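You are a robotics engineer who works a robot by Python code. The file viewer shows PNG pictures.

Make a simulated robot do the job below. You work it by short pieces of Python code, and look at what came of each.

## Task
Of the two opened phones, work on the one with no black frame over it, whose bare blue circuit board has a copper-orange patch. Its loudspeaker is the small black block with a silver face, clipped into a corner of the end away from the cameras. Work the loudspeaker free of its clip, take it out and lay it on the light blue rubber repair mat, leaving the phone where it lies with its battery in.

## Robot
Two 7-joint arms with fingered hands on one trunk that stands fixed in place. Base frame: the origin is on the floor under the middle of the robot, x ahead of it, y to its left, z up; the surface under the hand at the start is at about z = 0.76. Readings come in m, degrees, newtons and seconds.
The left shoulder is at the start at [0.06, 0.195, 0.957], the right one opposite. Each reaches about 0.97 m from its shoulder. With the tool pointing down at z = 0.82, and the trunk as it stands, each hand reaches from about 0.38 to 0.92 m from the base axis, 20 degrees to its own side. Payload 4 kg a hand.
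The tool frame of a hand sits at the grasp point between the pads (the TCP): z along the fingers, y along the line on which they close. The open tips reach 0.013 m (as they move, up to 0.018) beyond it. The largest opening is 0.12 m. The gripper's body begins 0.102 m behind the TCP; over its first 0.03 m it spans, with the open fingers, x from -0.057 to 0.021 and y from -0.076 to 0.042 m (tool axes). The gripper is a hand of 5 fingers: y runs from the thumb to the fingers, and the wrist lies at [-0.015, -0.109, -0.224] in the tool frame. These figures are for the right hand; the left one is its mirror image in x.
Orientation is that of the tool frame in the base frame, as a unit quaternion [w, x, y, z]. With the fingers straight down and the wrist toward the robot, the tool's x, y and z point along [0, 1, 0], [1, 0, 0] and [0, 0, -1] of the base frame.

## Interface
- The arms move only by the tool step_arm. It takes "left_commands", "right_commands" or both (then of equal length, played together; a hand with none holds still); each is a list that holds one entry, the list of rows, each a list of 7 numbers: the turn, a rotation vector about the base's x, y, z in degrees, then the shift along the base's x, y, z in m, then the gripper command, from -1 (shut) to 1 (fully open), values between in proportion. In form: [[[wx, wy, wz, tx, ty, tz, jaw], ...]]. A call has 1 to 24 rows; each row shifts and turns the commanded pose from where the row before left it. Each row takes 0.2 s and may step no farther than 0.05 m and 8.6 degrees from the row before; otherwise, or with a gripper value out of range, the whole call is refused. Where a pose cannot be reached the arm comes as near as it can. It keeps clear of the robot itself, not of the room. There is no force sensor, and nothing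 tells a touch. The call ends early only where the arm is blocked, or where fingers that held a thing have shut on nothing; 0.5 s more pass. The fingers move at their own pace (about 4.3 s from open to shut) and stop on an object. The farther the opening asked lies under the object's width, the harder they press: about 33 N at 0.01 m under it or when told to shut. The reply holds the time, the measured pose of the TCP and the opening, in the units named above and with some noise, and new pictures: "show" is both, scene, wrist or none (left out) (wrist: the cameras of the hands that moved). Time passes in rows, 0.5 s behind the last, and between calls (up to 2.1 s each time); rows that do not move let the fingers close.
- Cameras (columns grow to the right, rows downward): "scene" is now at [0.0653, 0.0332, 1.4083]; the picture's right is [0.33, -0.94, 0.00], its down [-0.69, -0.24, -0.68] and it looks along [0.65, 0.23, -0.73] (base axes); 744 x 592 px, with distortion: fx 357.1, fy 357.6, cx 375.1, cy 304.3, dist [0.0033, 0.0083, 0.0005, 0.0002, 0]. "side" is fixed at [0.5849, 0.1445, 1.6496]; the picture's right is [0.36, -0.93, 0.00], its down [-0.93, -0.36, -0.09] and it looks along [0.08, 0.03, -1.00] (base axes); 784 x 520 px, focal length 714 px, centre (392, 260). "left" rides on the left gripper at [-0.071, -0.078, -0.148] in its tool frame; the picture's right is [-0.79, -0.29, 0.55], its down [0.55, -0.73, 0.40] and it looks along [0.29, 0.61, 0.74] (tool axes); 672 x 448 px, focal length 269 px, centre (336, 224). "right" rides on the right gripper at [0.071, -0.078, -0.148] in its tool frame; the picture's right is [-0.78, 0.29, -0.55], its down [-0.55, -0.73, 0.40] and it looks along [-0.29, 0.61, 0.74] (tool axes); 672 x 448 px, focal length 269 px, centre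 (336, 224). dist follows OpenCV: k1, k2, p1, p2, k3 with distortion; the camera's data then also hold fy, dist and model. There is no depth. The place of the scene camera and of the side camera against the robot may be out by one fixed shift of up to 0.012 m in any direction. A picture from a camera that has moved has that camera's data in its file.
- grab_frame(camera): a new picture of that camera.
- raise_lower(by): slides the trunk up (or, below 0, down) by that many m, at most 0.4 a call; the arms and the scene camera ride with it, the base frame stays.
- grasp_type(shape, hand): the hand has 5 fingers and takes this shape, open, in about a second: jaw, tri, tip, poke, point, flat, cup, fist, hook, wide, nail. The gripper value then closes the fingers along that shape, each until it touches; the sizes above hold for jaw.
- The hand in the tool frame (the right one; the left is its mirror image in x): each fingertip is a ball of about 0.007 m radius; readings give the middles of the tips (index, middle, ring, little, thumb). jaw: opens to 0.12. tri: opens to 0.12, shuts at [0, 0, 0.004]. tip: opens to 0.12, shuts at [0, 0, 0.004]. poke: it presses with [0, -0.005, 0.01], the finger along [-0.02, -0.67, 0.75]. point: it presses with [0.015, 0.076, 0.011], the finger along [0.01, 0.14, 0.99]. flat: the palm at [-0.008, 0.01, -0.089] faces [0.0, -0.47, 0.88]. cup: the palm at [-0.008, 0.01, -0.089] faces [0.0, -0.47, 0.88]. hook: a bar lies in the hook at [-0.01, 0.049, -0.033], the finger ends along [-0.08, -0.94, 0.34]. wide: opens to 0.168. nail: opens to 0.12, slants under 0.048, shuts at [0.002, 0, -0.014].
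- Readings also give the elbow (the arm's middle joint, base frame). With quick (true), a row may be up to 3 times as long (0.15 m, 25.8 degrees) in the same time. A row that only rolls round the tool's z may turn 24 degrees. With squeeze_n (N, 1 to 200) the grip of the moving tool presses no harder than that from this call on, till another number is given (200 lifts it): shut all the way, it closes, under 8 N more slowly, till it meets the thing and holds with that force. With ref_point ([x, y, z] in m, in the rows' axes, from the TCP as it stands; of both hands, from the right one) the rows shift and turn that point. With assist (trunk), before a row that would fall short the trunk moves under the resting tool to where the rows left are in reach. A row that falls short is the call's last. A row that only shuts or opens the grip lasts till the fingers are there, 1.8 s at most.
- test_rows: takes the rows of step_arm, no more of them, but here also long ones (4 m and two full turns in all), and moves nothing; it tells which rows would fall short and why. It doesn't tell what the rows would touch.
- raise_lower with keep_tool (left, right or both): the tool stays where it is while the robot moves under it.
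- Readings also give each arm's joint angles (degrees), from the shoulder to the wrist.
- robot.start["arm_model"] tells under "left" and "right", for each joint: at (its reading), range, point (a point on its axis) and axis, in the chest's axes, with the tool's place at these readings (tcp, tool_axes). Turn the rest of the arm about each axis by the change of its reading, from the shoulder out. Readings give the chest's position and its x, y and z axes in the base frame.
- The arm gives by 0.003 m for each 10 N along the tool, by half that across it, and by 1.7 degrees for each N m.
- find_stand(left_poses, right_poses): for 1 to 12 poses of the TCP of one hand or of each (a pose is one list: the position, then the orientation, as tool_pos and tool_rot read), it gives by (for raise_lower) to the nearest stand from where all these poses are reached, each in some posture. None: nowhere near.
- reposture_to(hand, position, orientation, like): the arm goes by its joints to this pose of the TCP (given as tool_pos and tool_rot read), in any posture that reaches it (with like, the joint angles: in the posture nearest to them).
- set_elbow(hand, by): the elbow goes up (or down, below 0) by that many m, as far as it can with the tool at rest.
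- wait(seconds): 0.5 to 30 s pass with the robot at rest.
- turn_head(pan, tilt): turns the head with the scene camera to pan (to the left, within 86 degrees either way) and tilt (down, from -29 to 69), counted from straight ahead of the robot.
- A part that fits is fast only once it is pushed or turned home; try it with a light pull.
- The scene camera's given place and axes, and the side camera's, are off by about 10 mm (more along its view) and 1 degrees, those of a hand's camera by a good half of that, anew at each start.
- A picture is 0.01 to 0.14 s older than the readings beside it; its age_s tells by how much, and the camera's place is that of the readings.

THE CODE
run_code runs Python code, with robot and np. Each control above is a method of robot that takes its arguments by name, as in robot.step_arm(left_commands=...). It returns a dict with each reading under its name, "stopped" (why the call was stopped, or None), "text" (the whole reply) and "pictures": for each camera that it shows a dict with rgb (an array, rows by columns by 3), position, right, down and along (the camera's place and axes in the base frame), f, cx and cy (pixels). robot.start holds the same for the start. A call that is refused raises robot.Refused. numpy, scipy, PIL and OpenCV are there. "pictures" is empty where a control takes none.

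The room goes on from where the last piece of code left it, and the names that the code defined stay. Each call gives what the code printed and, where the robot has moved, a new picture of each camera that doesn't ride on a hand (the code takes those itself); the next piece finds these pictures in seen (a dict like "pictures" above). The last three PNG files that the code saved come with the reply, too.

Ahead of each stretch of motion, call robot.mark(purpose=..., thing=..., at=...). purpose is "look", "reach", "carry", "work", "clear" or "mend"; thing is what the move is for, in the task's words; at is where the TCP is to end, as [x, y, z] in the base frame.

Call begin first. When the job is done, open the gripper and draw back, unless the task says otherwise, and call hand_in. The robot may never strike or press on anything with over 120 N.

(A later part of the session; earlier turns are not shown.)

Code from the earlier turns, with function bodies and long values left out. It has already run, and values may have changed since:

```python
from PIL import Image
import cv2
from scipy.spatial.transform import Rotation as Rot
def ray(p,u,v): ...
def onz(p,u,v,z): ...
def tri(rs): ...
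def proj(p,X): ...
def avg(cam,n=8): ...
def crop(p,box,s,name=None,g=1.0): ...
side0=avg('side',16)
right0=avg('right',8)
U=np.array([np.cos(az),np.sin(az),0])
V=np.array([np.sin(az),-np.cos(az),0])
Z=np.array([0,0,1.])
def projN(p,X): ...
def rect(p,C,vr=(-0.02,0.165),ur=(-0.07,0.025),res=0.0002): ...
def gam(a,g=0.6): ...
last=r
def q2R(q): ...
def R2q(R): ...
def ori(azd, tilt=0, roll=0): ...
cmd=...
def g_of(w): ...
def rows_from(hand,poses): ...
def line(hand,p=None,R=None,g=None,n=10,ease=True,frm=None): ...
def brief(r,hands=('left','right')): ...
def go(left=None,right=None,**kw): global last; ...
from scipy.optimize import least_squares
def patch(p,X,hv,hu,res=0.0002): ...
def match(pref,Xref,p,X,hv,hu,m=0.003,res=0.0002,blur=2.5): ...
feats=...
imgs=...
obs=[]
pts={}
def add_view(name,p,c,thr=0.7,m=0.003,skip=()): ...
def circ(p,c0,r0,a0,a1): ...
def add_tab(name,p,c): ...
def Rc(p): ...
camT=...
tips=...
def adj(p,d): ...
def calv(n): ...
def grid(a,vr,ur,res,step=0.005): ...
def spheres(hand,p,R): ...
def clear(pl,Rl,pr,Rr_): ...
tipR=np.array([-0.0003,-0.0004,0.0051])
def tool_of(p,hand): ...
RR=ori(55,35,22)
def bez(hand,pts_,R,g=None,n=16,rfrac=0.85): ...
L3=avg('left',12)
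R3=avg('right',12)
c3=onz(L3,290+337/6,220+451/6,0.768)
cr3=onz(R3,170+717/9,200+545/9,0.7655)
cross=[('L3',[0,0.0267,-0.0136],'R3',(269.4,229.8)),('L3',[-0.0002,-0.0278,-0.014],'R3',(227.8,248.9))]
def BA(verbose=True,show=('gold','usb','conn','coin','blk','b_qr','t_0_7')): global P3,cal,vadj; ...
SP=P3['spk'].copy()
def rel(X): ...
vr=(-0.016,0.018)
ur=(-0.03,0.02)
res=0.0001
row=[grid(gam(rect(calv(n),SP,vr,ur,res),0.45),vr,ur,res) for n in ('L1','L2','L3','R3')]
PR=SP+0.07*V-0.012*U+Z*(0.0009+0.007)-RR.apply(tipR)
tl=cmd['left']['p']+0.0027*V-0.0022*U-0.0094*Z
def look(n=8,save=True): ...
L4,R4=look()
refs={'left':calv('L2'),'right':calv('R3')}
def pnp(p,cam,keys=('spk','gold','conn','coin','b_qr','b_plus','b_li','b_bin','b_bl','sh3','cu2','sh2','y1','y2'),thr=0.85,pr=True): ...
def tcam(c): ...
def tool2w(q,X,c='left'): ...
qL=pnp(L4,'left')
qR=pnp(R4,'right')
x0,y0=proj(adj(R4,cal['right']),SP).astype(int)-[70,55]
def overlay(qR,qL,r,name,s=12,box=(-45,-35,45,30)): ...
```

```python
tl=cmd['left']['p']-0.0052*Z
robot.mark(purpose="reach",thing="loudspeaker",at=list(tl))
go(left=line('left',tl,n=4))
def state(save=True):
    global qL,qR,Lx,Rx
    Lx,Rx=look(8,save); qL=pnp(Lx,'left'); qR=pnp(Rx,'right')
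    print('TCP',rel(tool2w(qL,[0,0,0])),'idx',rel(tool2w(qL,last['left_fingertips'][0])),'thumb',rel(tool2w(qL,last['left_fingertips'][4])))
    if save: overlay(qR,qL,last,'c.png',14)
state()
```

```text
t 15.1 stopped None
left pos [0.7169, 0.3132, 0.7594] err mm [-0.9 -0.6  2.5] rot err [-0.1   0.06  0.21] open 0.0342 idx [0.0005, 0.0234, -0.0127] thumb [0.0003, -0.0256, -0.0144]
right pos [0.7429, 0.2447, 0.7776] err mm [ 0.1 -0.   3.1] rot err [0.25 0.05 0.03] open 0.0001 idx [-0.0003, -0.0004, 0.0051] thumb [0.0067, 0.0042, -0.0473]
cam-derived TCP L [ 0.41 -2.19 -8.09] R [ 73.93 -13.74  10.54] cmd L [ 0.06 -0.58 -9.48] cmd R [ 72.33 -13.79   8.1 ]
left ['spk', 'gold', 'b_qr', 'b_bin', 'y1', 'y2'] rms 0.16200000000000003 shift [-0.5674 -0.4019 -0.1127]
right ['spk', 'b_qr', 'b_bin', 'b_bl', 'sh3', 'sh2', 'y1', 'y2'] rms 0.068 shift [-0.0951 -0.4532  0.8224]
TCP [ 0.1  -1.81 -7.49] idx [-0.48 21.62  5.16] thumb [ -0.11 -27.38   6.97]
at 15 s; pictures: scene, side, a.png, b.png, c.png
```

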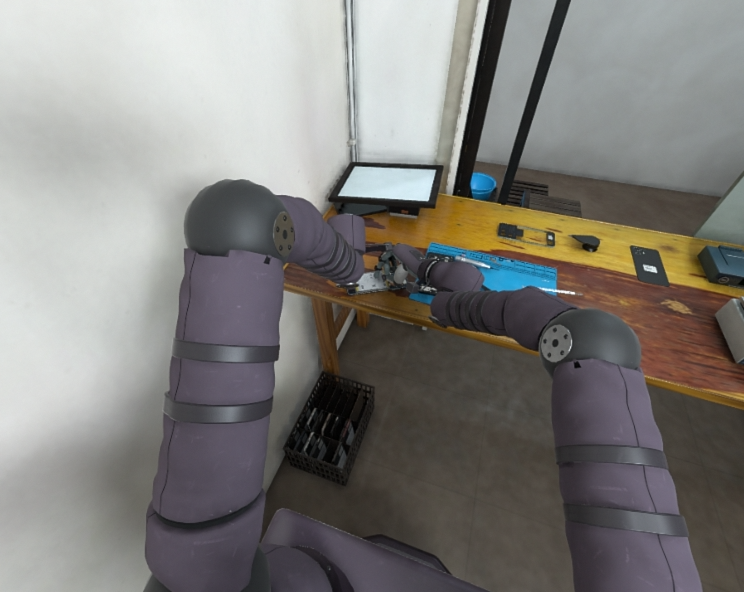

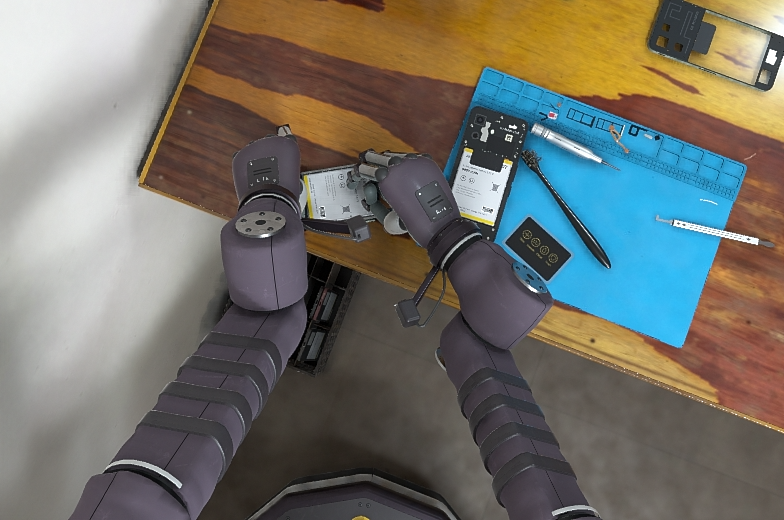

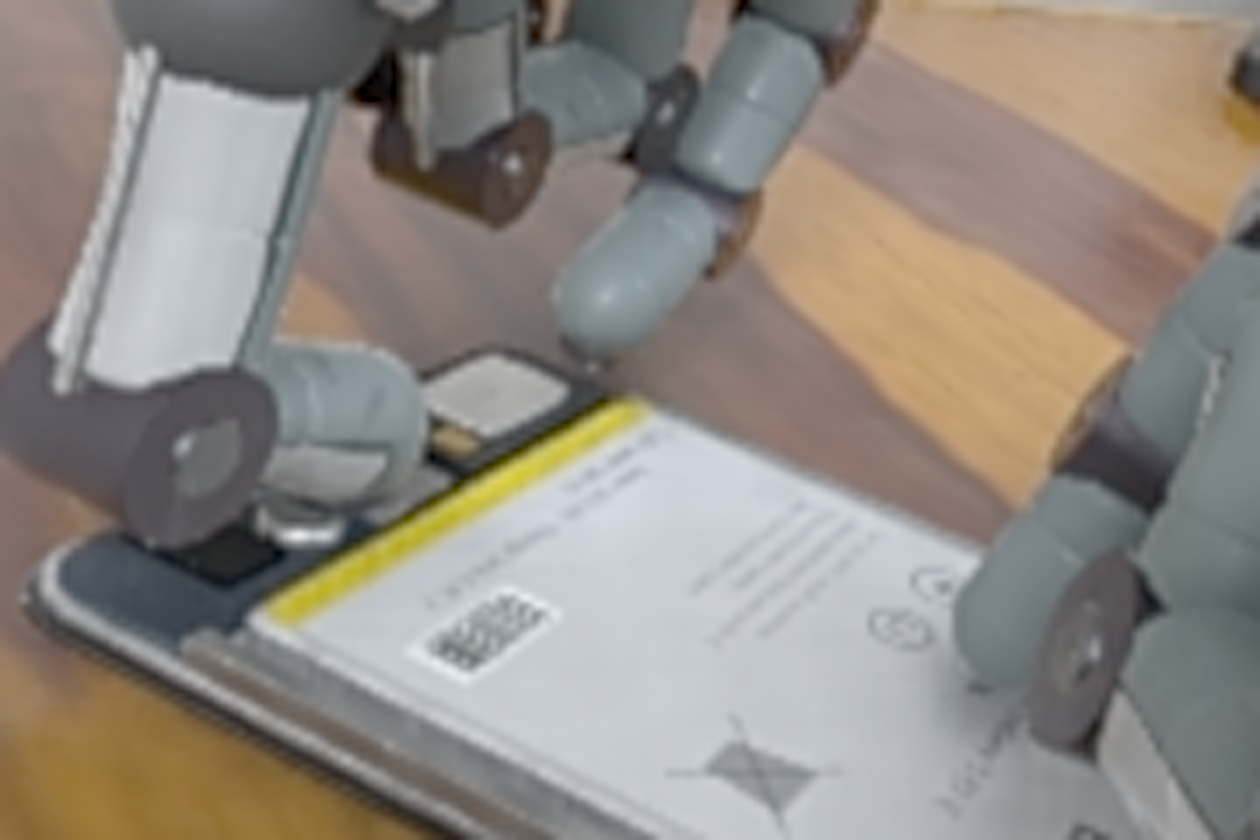

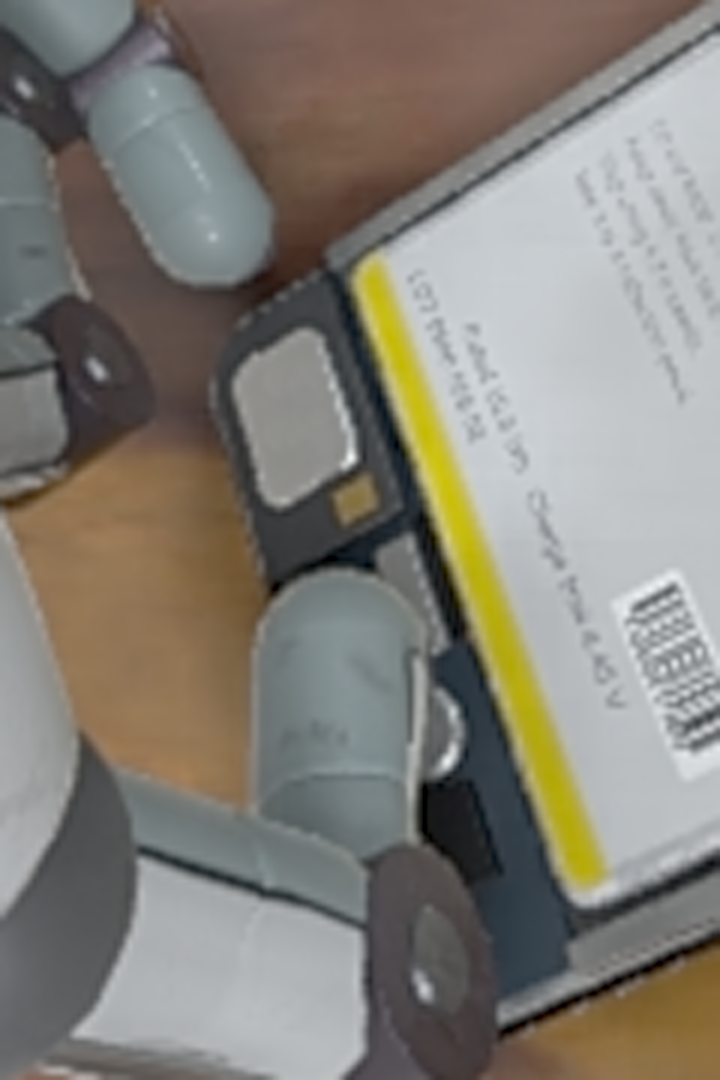

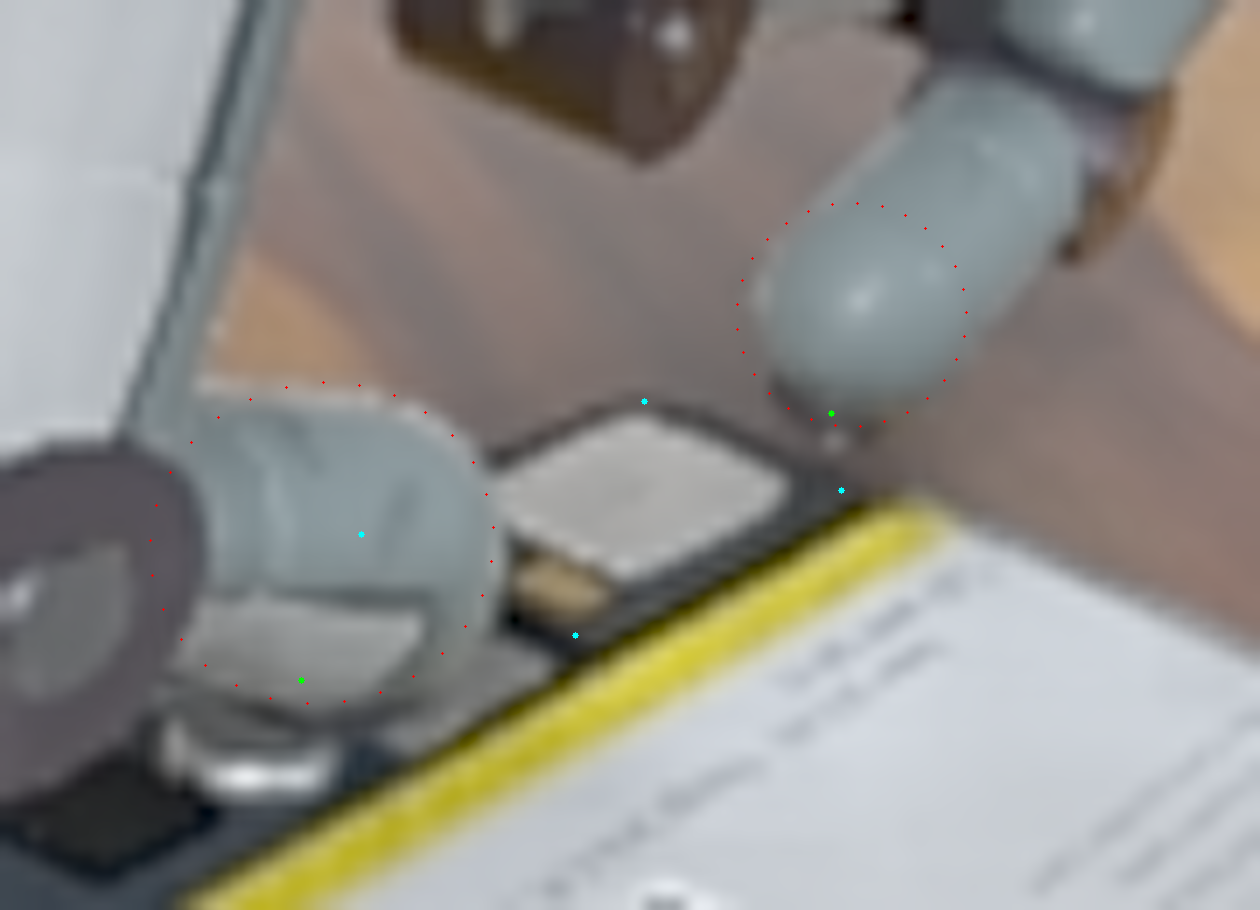

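```python
tl=cmd['left']['p']-0.0010*Z
ps=line('left',tl,n=1)+[(tl,cmd['left']['R'],-1.0)]*2
go(left=ps,squeeze_n=12)
state()
```

```text
t 17.1 stopped None
left pos [0.7163, 0.3142, 0.7577] err mm [-1.5  0.4  1.8] rot err [-0.1   0.06  0.21] open 0.0215 idx [-0.0013, 0.0161, -0.0134] thumb [-0.0003, -0.02, -0.014]
right pos [0.7431, 0.2422, 0.778] err mm [ 0.3 -2.5  3.5] rot err [ 0.3  -0.14 -0.2 ] open 0.0001 idx [0.001, 0.0004, 0.0045] thumb [0.0067, 0.0042, -0.0473]
cam-derived TCP L [ 0.24 -1.81 -8.78] R [ 74.63 -13.45   9.97] cmd L [  0.06  -0.58 -10.48] cmd R [ 72.33 -13.79   8.1 ]
left ['spk', 'b_qr', 'b_bin', 'y1', 'y2'] rms 0.16000000000000003 shift [-0.8594 -0.4374  1.0437]
right ['b_qr', 'b_bin', 'b_bl', 'sh3', 'sh2', 'y1', 'y2'] rms 0.17800000000000002 shift [-1.5658 -1.3527  1.0055]
TCP [-0.83 -0.22 -8.56] idx [ 0.67 15.94  4.75] thumb [ -0.57 -20.15   5.54]
at 17 s; pictures: scene, side, a.png, b.png, c.png
```

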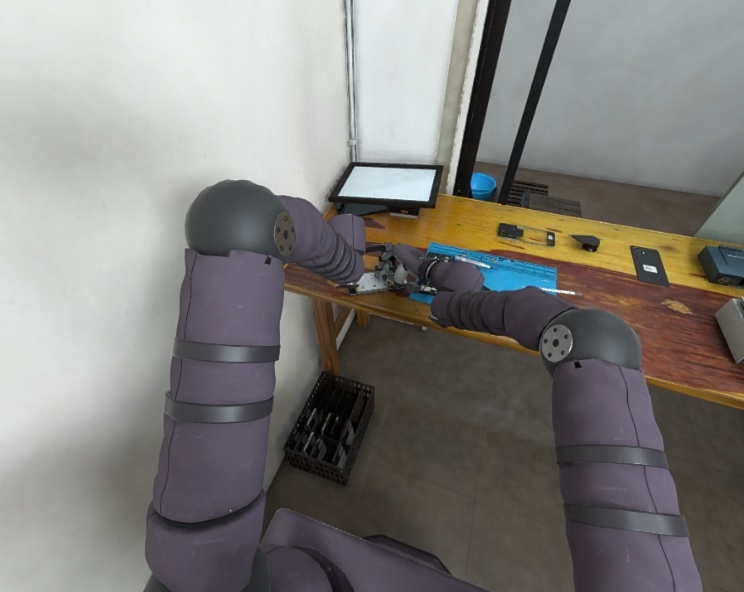

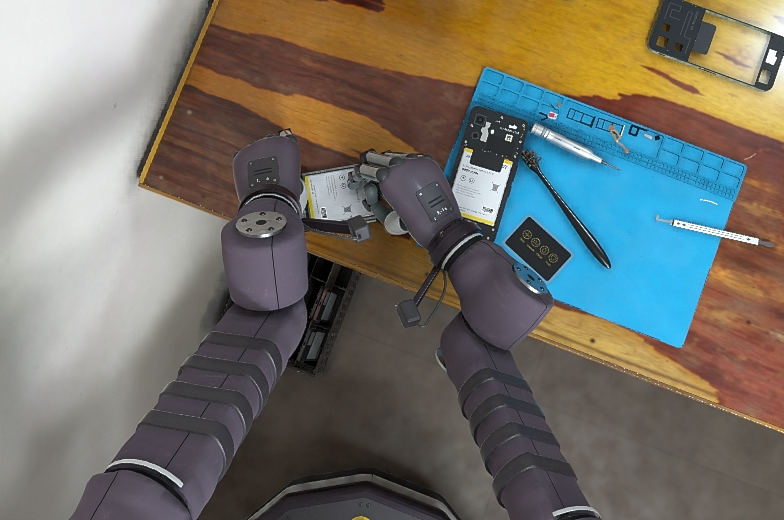

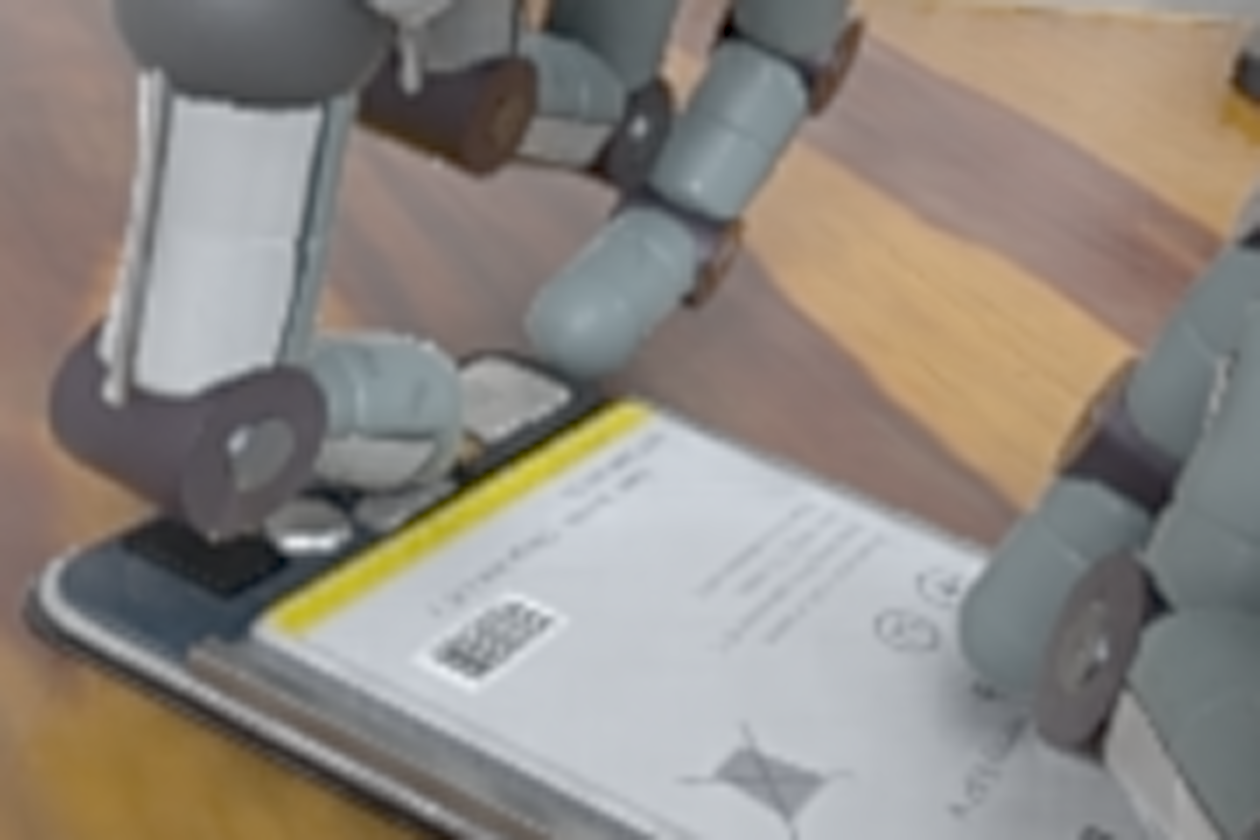

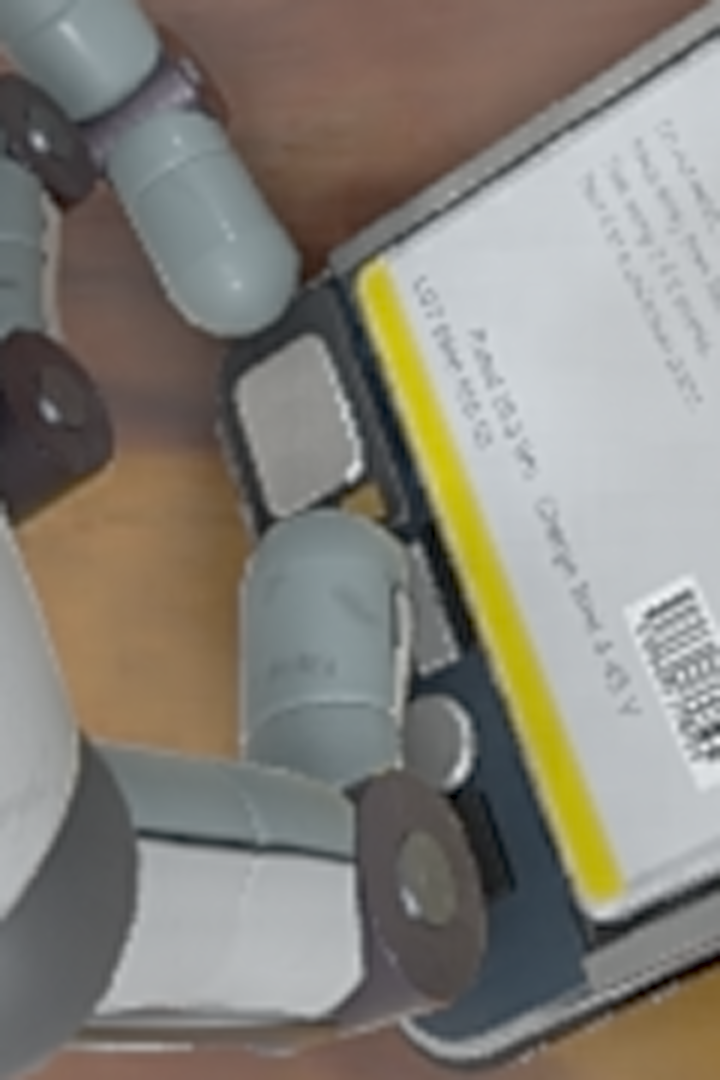

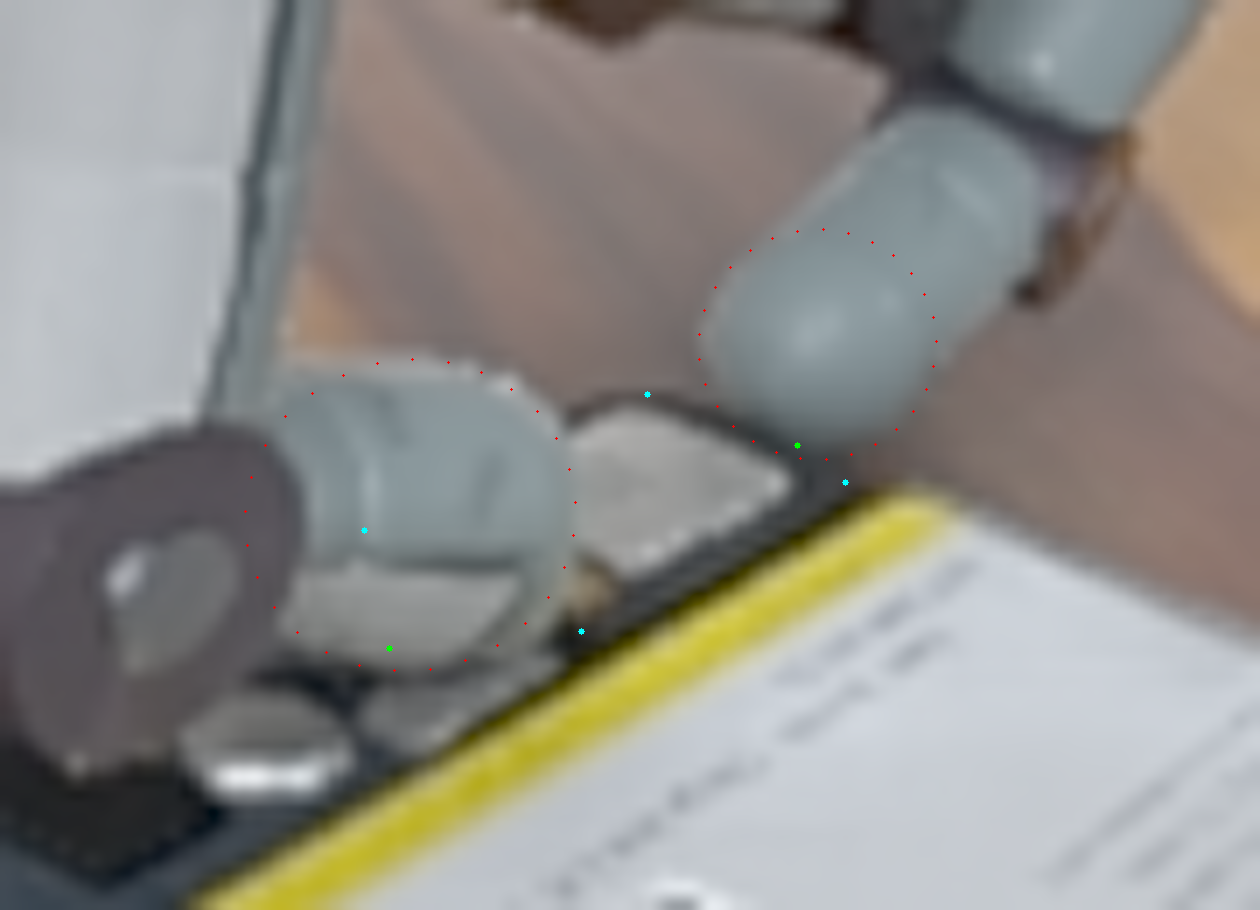

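```python
tl=cmd['left']['p']+0.007*Z
robot.mark(purpose="work",thing="loudspeaker",at=list(tl))
go(left=line('left',tl,n=7,ease=False))
state()
```

```text
t 19.1 stopped None
left pos [0.7164, 0.3134, 0.7658] err mm [-1.4 -0.4  2.9] rot err [0.   0.   0.21] open 0.0209 idx [-0.0013, 0.0161, -0.0134] thumb [-0.0003, -0.02, -0.014]
right pos [0.743, 0.2424, 0.7781] err mm [ 0.2 -2.3  3.6] rot err [ 0.3  -0.14 -0.2 ] open 0.0001 idx [0.001, 0.0004, 0.0045] thumb [0.0067, 0.0042, -0.0473]
cam-derived TCP L [-1.06 -3.21 -0.69] R [ 74.43 -13.49  10.09] cmd L [ 0.06 -0.58 -3.48] cmd R [ 72.33 -13.79   8.1 ]
left ['conn', 'coin', 'b_qr', 'b_bin', 'y1', 'y2'] rms 0.122 shift [ 0.0049 -1.022   2.0775]
right ['conn', 'coin', 'b_qr', 'b_bin', 'b_bl', 'sh3', 'sh2', 'y1', 'y2'] rms 0.198 shift [-1.9307 -1.2264  1.0427]
TCP [-1.51 -0.65 -1.35] idx [ 0.1  15.51 11.95] thumb [ -1.28 -20.57  12.75]
at 19 s; pictures: scene, side, a.png, b.png, c.png
```

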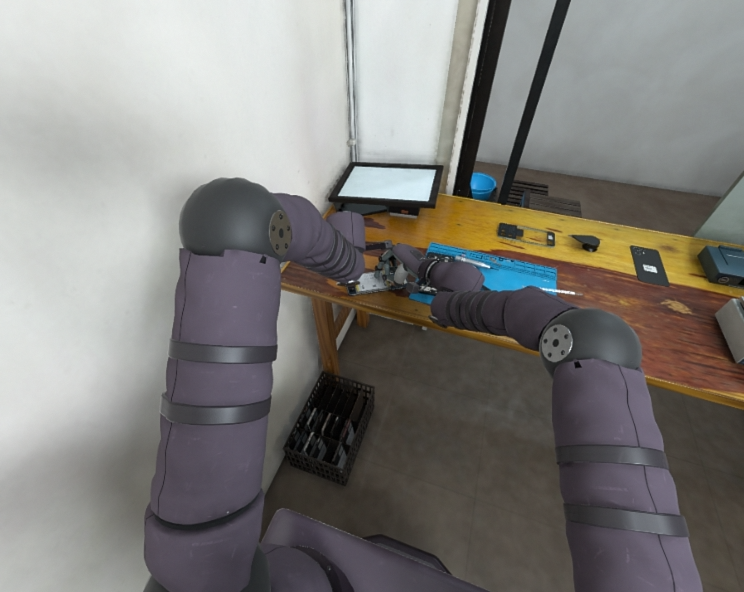

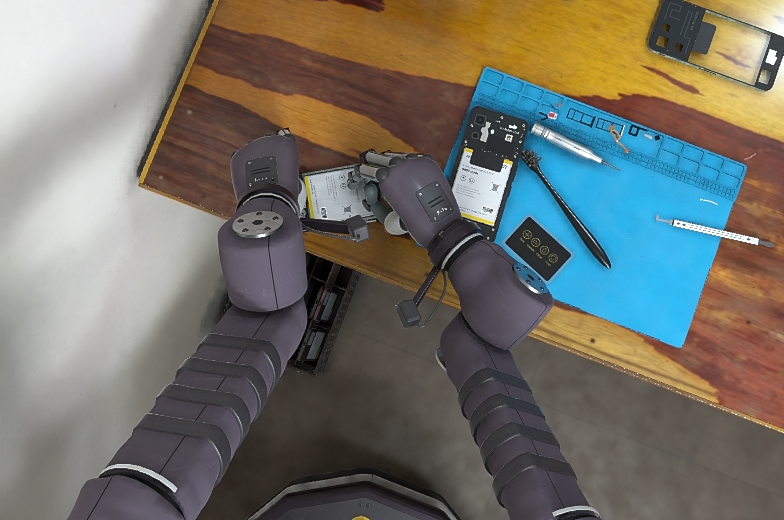

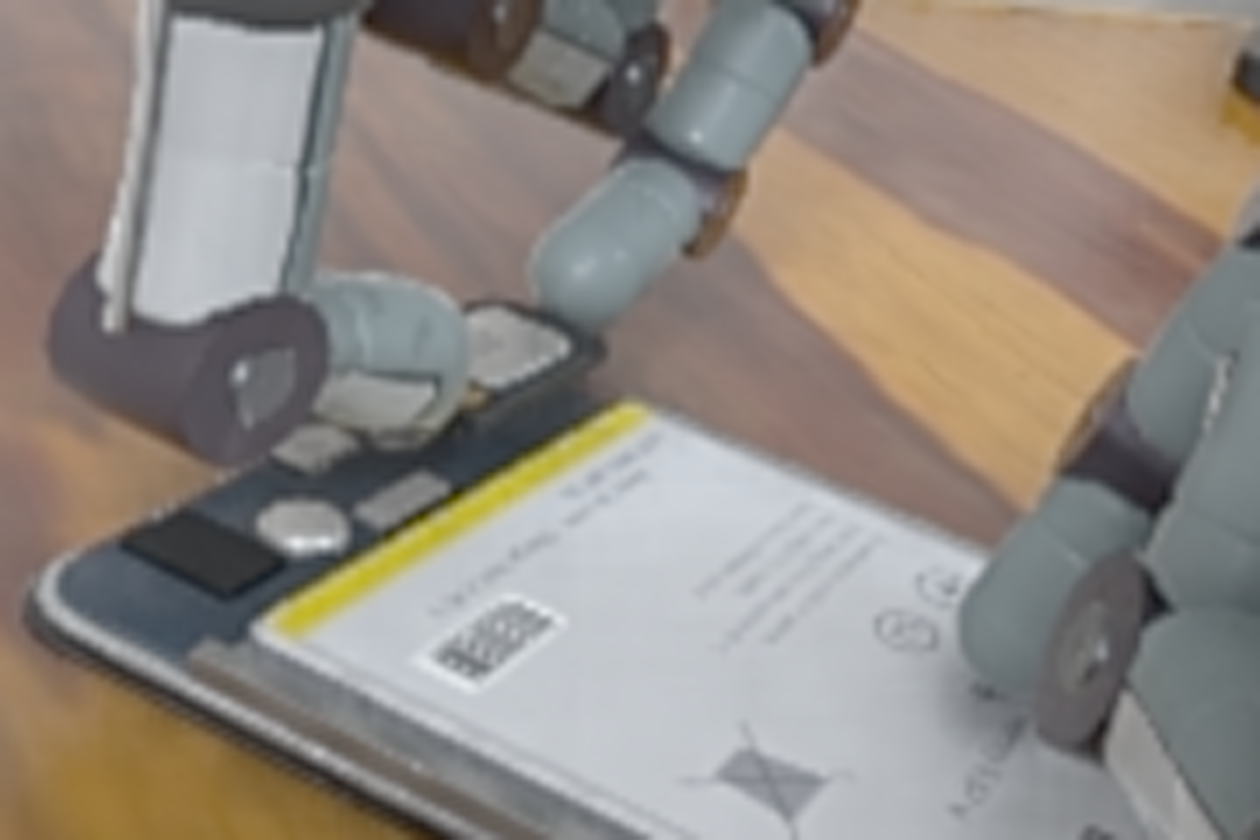

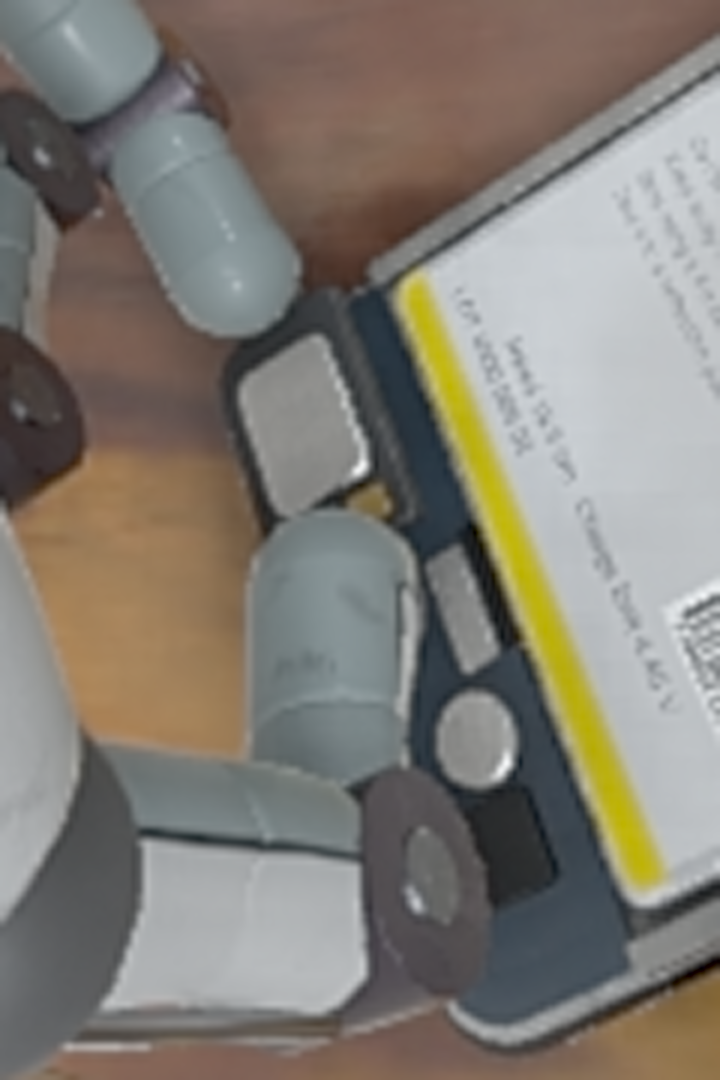

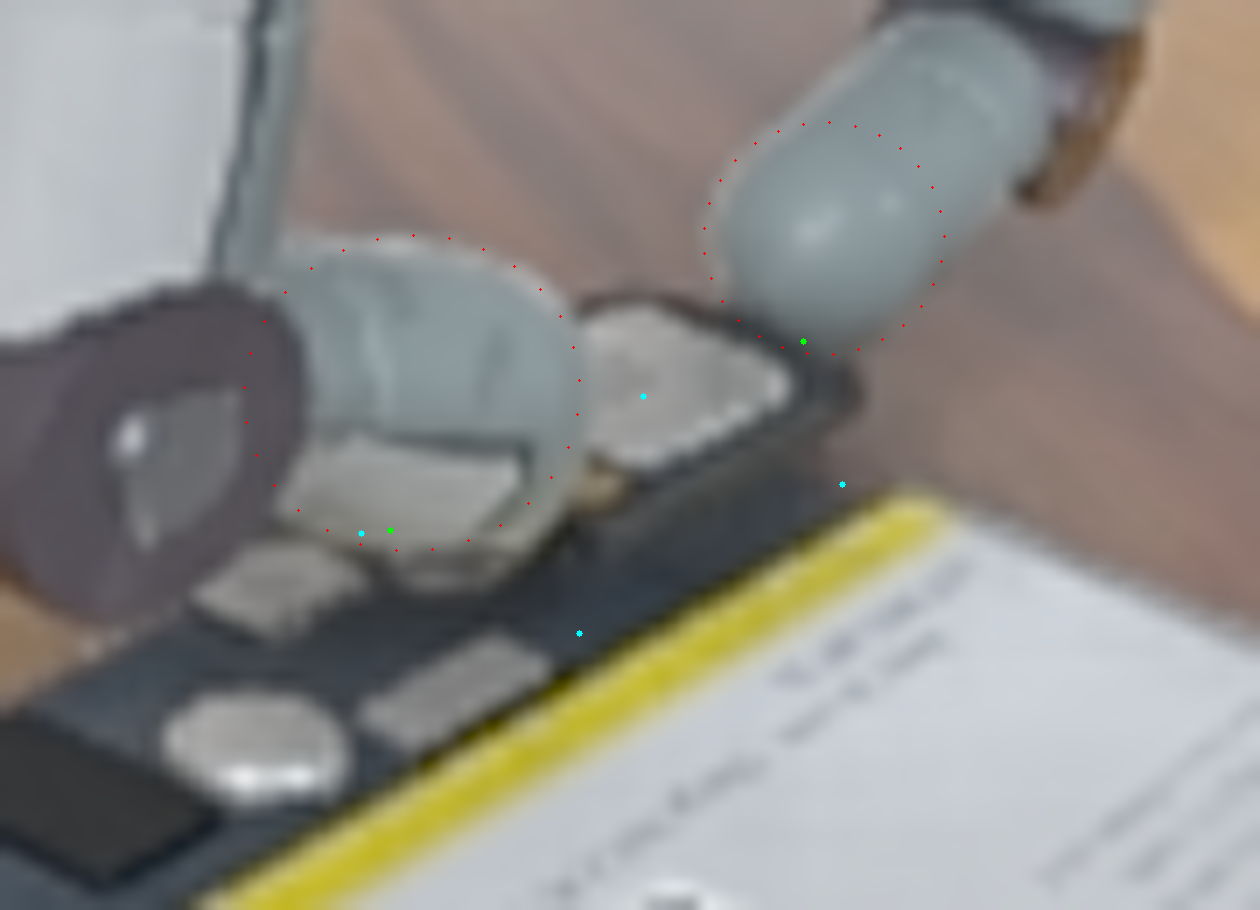

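```python
qs=calv('side'); qr0=adj(right0,cal['right']); qc=calv('scene'); ql0=calv('L0')
print('table z',P3['t_0_7'][2])
for nm,px in (('A',(628,290)),('B',(600,288)),('C',(625,215)),('cardR',(573,256)),('cardN',(548,282)),('brush end',(610,268)),('mat NL',(416.5,244)),('mat NR',(683,347)),('tool',(658,218))): print(nm,onz(qs,*px,0.762))
print('mat NL',tri([ray(qs,270+1025/7,140+728/7),ray(qr0,81/2,351/2),ray(ql0,1098/2,260/2)]))
print('mat NR',tri([ray(qs,682.5,347),ray(qr0,604/2,646/2),ray(qc,556.5,335)]))
print('box',tri([ray(qr0,935/2,625/2),ray(qc,715,315)]),onz(qr0,932/2,770/2,0.76))
crop(side0,(490,170,760,360),4,'a.png')
```

```text
table z 0.7598390041080527
A [ 0.7447 -0.1178  0.762 ]
B [ 0.7346 -0.0847  0.762 ]
C [ 0.8319 -0.0834  0.762 ]
cardR [ 0.7601 -0.0401  0.762 ]
cardN [ 0.7185 -0.0222  0.762 ]
brush end [ 0.7625 -0.088   0.762 ]
mat NL [0.7043 0.1467 0.762 ]
mat NR [ 0.7028 -0.2037  0.762 ]
tool [ 0.8431 -0.123   0.762 ]
mat NL (array([0.7035, 0.147 , 0.7614]), [np.float64(0.0009408273597452958), np.float64(0.0007165576314895146), np.float64(0.00035721372519801063)])
mat NR (array([ 0.7009, -0.2015,  0.7634]), [np.float64(0.0017898850810786633), np.float64(0.002740735636213477), np.float64(0.0010308888361602942)])
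box (array([ 0.8921, -0.5613,  0.7661]), [np.float64(0.0019336733804310446), np.float64(0.0019336733804308666)]) [ 0.7464 -0.5671  0.76  ]
at 19 s; pictures: a.png
```

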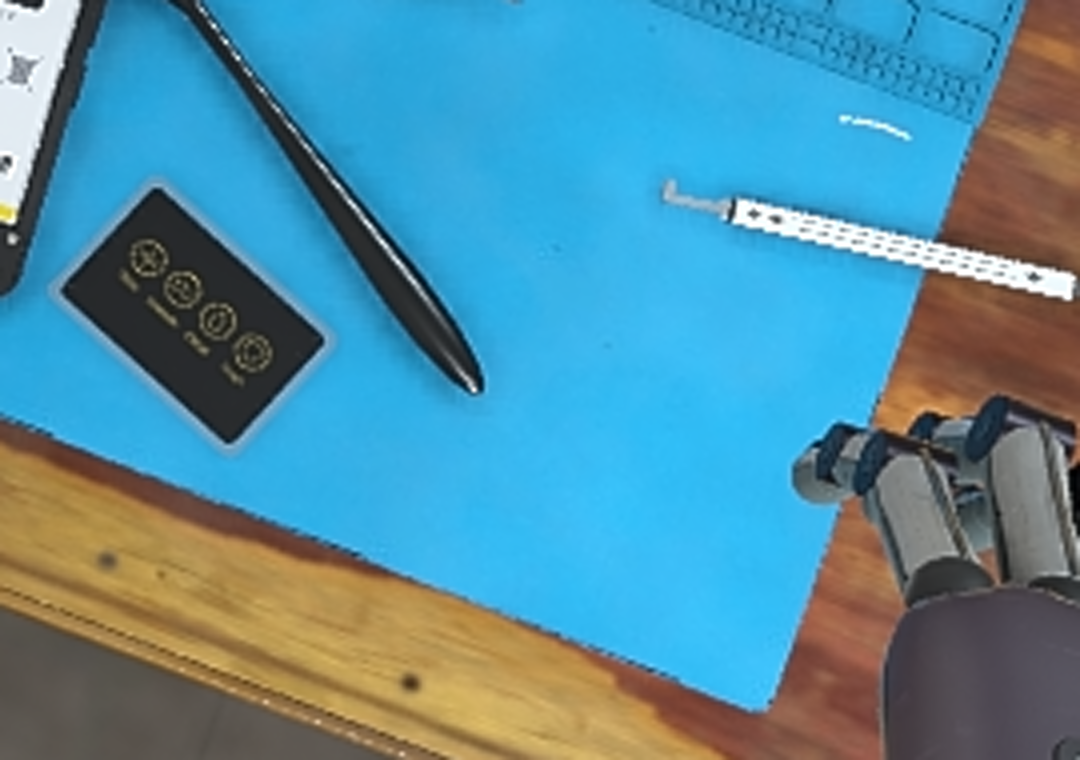

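```python
print(last['left_fingertips'])
PM=np.array([0.755,-0.135,0.757]); RM=ori(-5)
def smooth(s): s=np.clip(s,0,1); return 3*s*s-2*s**3
def mix(s,a=0.6): s=np.clip(s,0,1); return (1-a)*s+a*smooth(s)
N=24
l0=dict(cmd['left']); r0=dict(cmd['right'])
PRe=np.array([0.60,-0.39,0.93]); RRe=ori(5,10,0)
pl=[];pr=[]
for i in range(1,N+1):
    s=mix((i-3)/21,0.85)
    p=l0['p']+s*(PM-l0['p']); p[2]=l0['p'][2]+(0.803-l0['p'][2])*mix(i/6)+(0.780-0.803)*smooth((i-19)/5)
    pl.append((p,Rot.from_rotvec((RM*l0['R'].inv()).as_rotvec()*s)*l0['R'],-1.0))
    s=mix((i-1.5)/20.5,0.7)
    p=r0['p']+s*(PRe-r0['p']); p[2]=r0['p'][2]+0.04*mix(i/4,0.4)+(PRe[2]-r0['p'][2]-0.04)*s
    pr.append((p,Rot.from_rotvec((RRe*r0['R'].inv()).as_rotvec()*s)*r0['R'],1.0))
print([round(float(clear(a[0],a[1],b[0],b[1])),3) for a,b in zip(pl,pr)])
for h,ps in(('left',pl),('right',pr)):
    A=np.array(rows_from(h,ps)); print(np.linalg.norm(A[:,3:6],axis=1).max(),np.linalg.norm(A[:,:3],axis=1).max())
print(np.array([p for p,_,_ in pl]))
print(robot.test_rows(left_commands=[rows_from('left',pl)],right_commands=[rows_from('right',pr)])['text'])
print(robot.test_rows(left_commands=[rows_from('left',pl[1::2]+[(PM-0.003*Z,RM,-1)])],right_commands=[rows_from('right',pr[1::2]+[pr[-1]])])['text'])
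```

```text
[[-0.0013, 0.0161, -0.0134], [0.0079, -0.0055, -0.0708], [0.0243, -0.0058, -0.0776], [0.0372, -0.0079, -0.0838], [-0.0003, -0.02, -0.014]]
[0.037, 0.035, 0.035, 0.037, 0.044, 0.05, 0.055, 0.062, 0.07, 0.078, 0.087, 0.096, 0.106, 0.117, 0.127, 0.137, 0.147, 0.155, 0.161, 0.166, 0.169, 0.17, 0.162, 0.158]
0.030537890341615165 2.393737177410647
0.04346789486051322 3.634158802382817
[[ 0.7178  0.3138  0.7674]
 [ 0.7178  0.3138  0.7745]
 [ 0.7178  0.3138  0.783 ]
 [ 0.7182  0.3081  0.7914]
 [ 0.7191  0.2977  0.7985]
 [ 0.7203  0.283   0.803 ]
 [ 0.7218  0.2647  0.803 ]
 [ 0.7236  0.2432  0.803 ]
 [ 0.7256  0.2189  0.803 ]
 [ 0.7278  0.1925  0.803 ]
 [ 0.7302  0.1642  0.803 ]
 [ 0.7326  0.1348  0.803 ]
 [ 0.7351  0.1046  0.803 ]
 [ 0.7376  0.0742  0.803 ]
 [ 0.7402  0.044   0.803 ]
 [ 0.7426  0.0146  0.803 ]
 [ 0.7449 -0.0137  0.803 ]
 [ 0.7471 -0.0401  0.803 ]
 [ 0.7491 -0.0644  0.803 ]
 [ 0.7509 -0.0859  0.8006]
 [ 0.7524 -0.1043  0.7949]
 [ 0.7537 -0.1189  0.7881]
 [ 0.7545 -0.1293  0.7824]
 [ 0.755  -0.135   0.78  ]]
every row is in reach
left fingertips at the last pose, as now bent (base frame): [[0.77, -0.138, 0.795], [0.749, -0.128, 0.853], [0.75, -0.112, 0.86], [0.749, -0.097, 0.866], [0.734, -0.135, 0.796]]
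right fingertips at the last pose, as now bent (base frame): [[0.601, -0.389, 0.926], [0.583, -0.401, 0.985], [0.58, -0.415, 0.994], [0.579, -0.429, 1.002], [0.595, -0.384, 0.978]]
every row is in reach
left fingertips at the last pose, as now bent (base frame): [[0.77, -0.139, 0.769], [0.749, -0.128, 0.827], [0.75, -0.112, 0.834], [0.749, -0.097, 0.84], [0.734, -0.135, 0.77]]
right fingertips at the last pose, as now bent (base frame): [[0.601, -0.389, 0.926], [0.583, -0.401, 0.985], [0.58, -0.415, 0.994], [0.58, -0.429, 1.002], [0.595, -0.384, 0.978]]
at 19 s; pictures: scene, side
```

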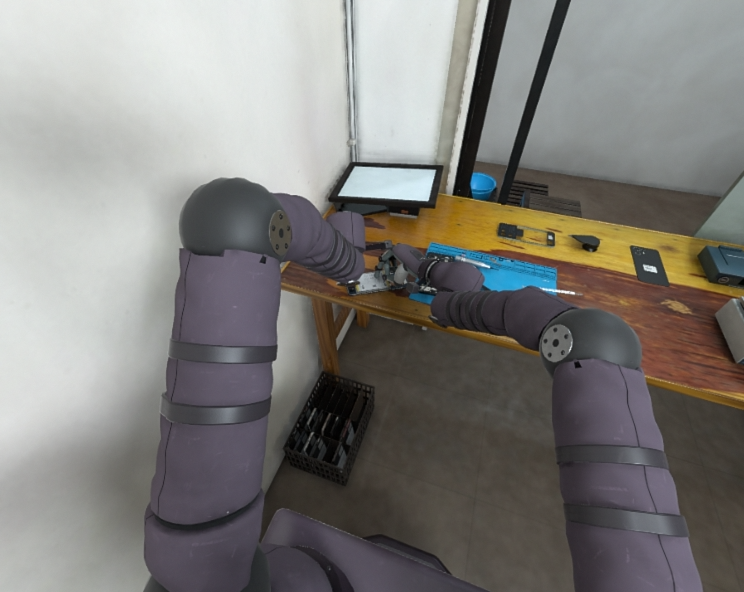

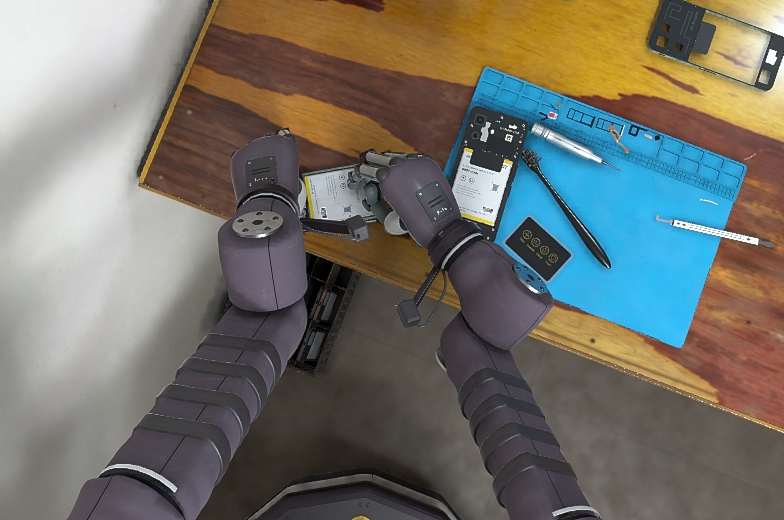

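```python
robot.mark(purpose="carry",thing="loudspeaker",at=list(PM))
go(left=pl,right=pr)
L6=avg('left',10); R6=avg('right',10)
crop(L6,(0,0,672,448),2,'a.png',0.8);crop(R6,(0,0,672,448),2,'b.png',0.8); crop(L6,(280,220,400,400),6,'c.png',0.6)
print(tool_of(L6,'left')[0])
```

```text
t 25.2 stopped None
left pos [0.7546, -0.1369, 0.7816] err mm [-0.4 -1.9  1.6] rot err [0.01 0.32 0.22] open 0.0208 idx [-0.0013, 0.0161, -0.0134] thumb [0.0008, -0.0202, -0.0135]
right pos [0.5998, -0.3906, 0.9337] err mm [-0.2 -0.6  3.7] rot err [0.04 0.26 0.05] open 0.0001 idx [0.001, 0.0004, 0.0045] thumb [0.0067, 0.0042, -0.0473]
[ 0.755  -0.1355  0.7825]
at 25 s; pictures: scene, side, a.png, b.png, c.png
```

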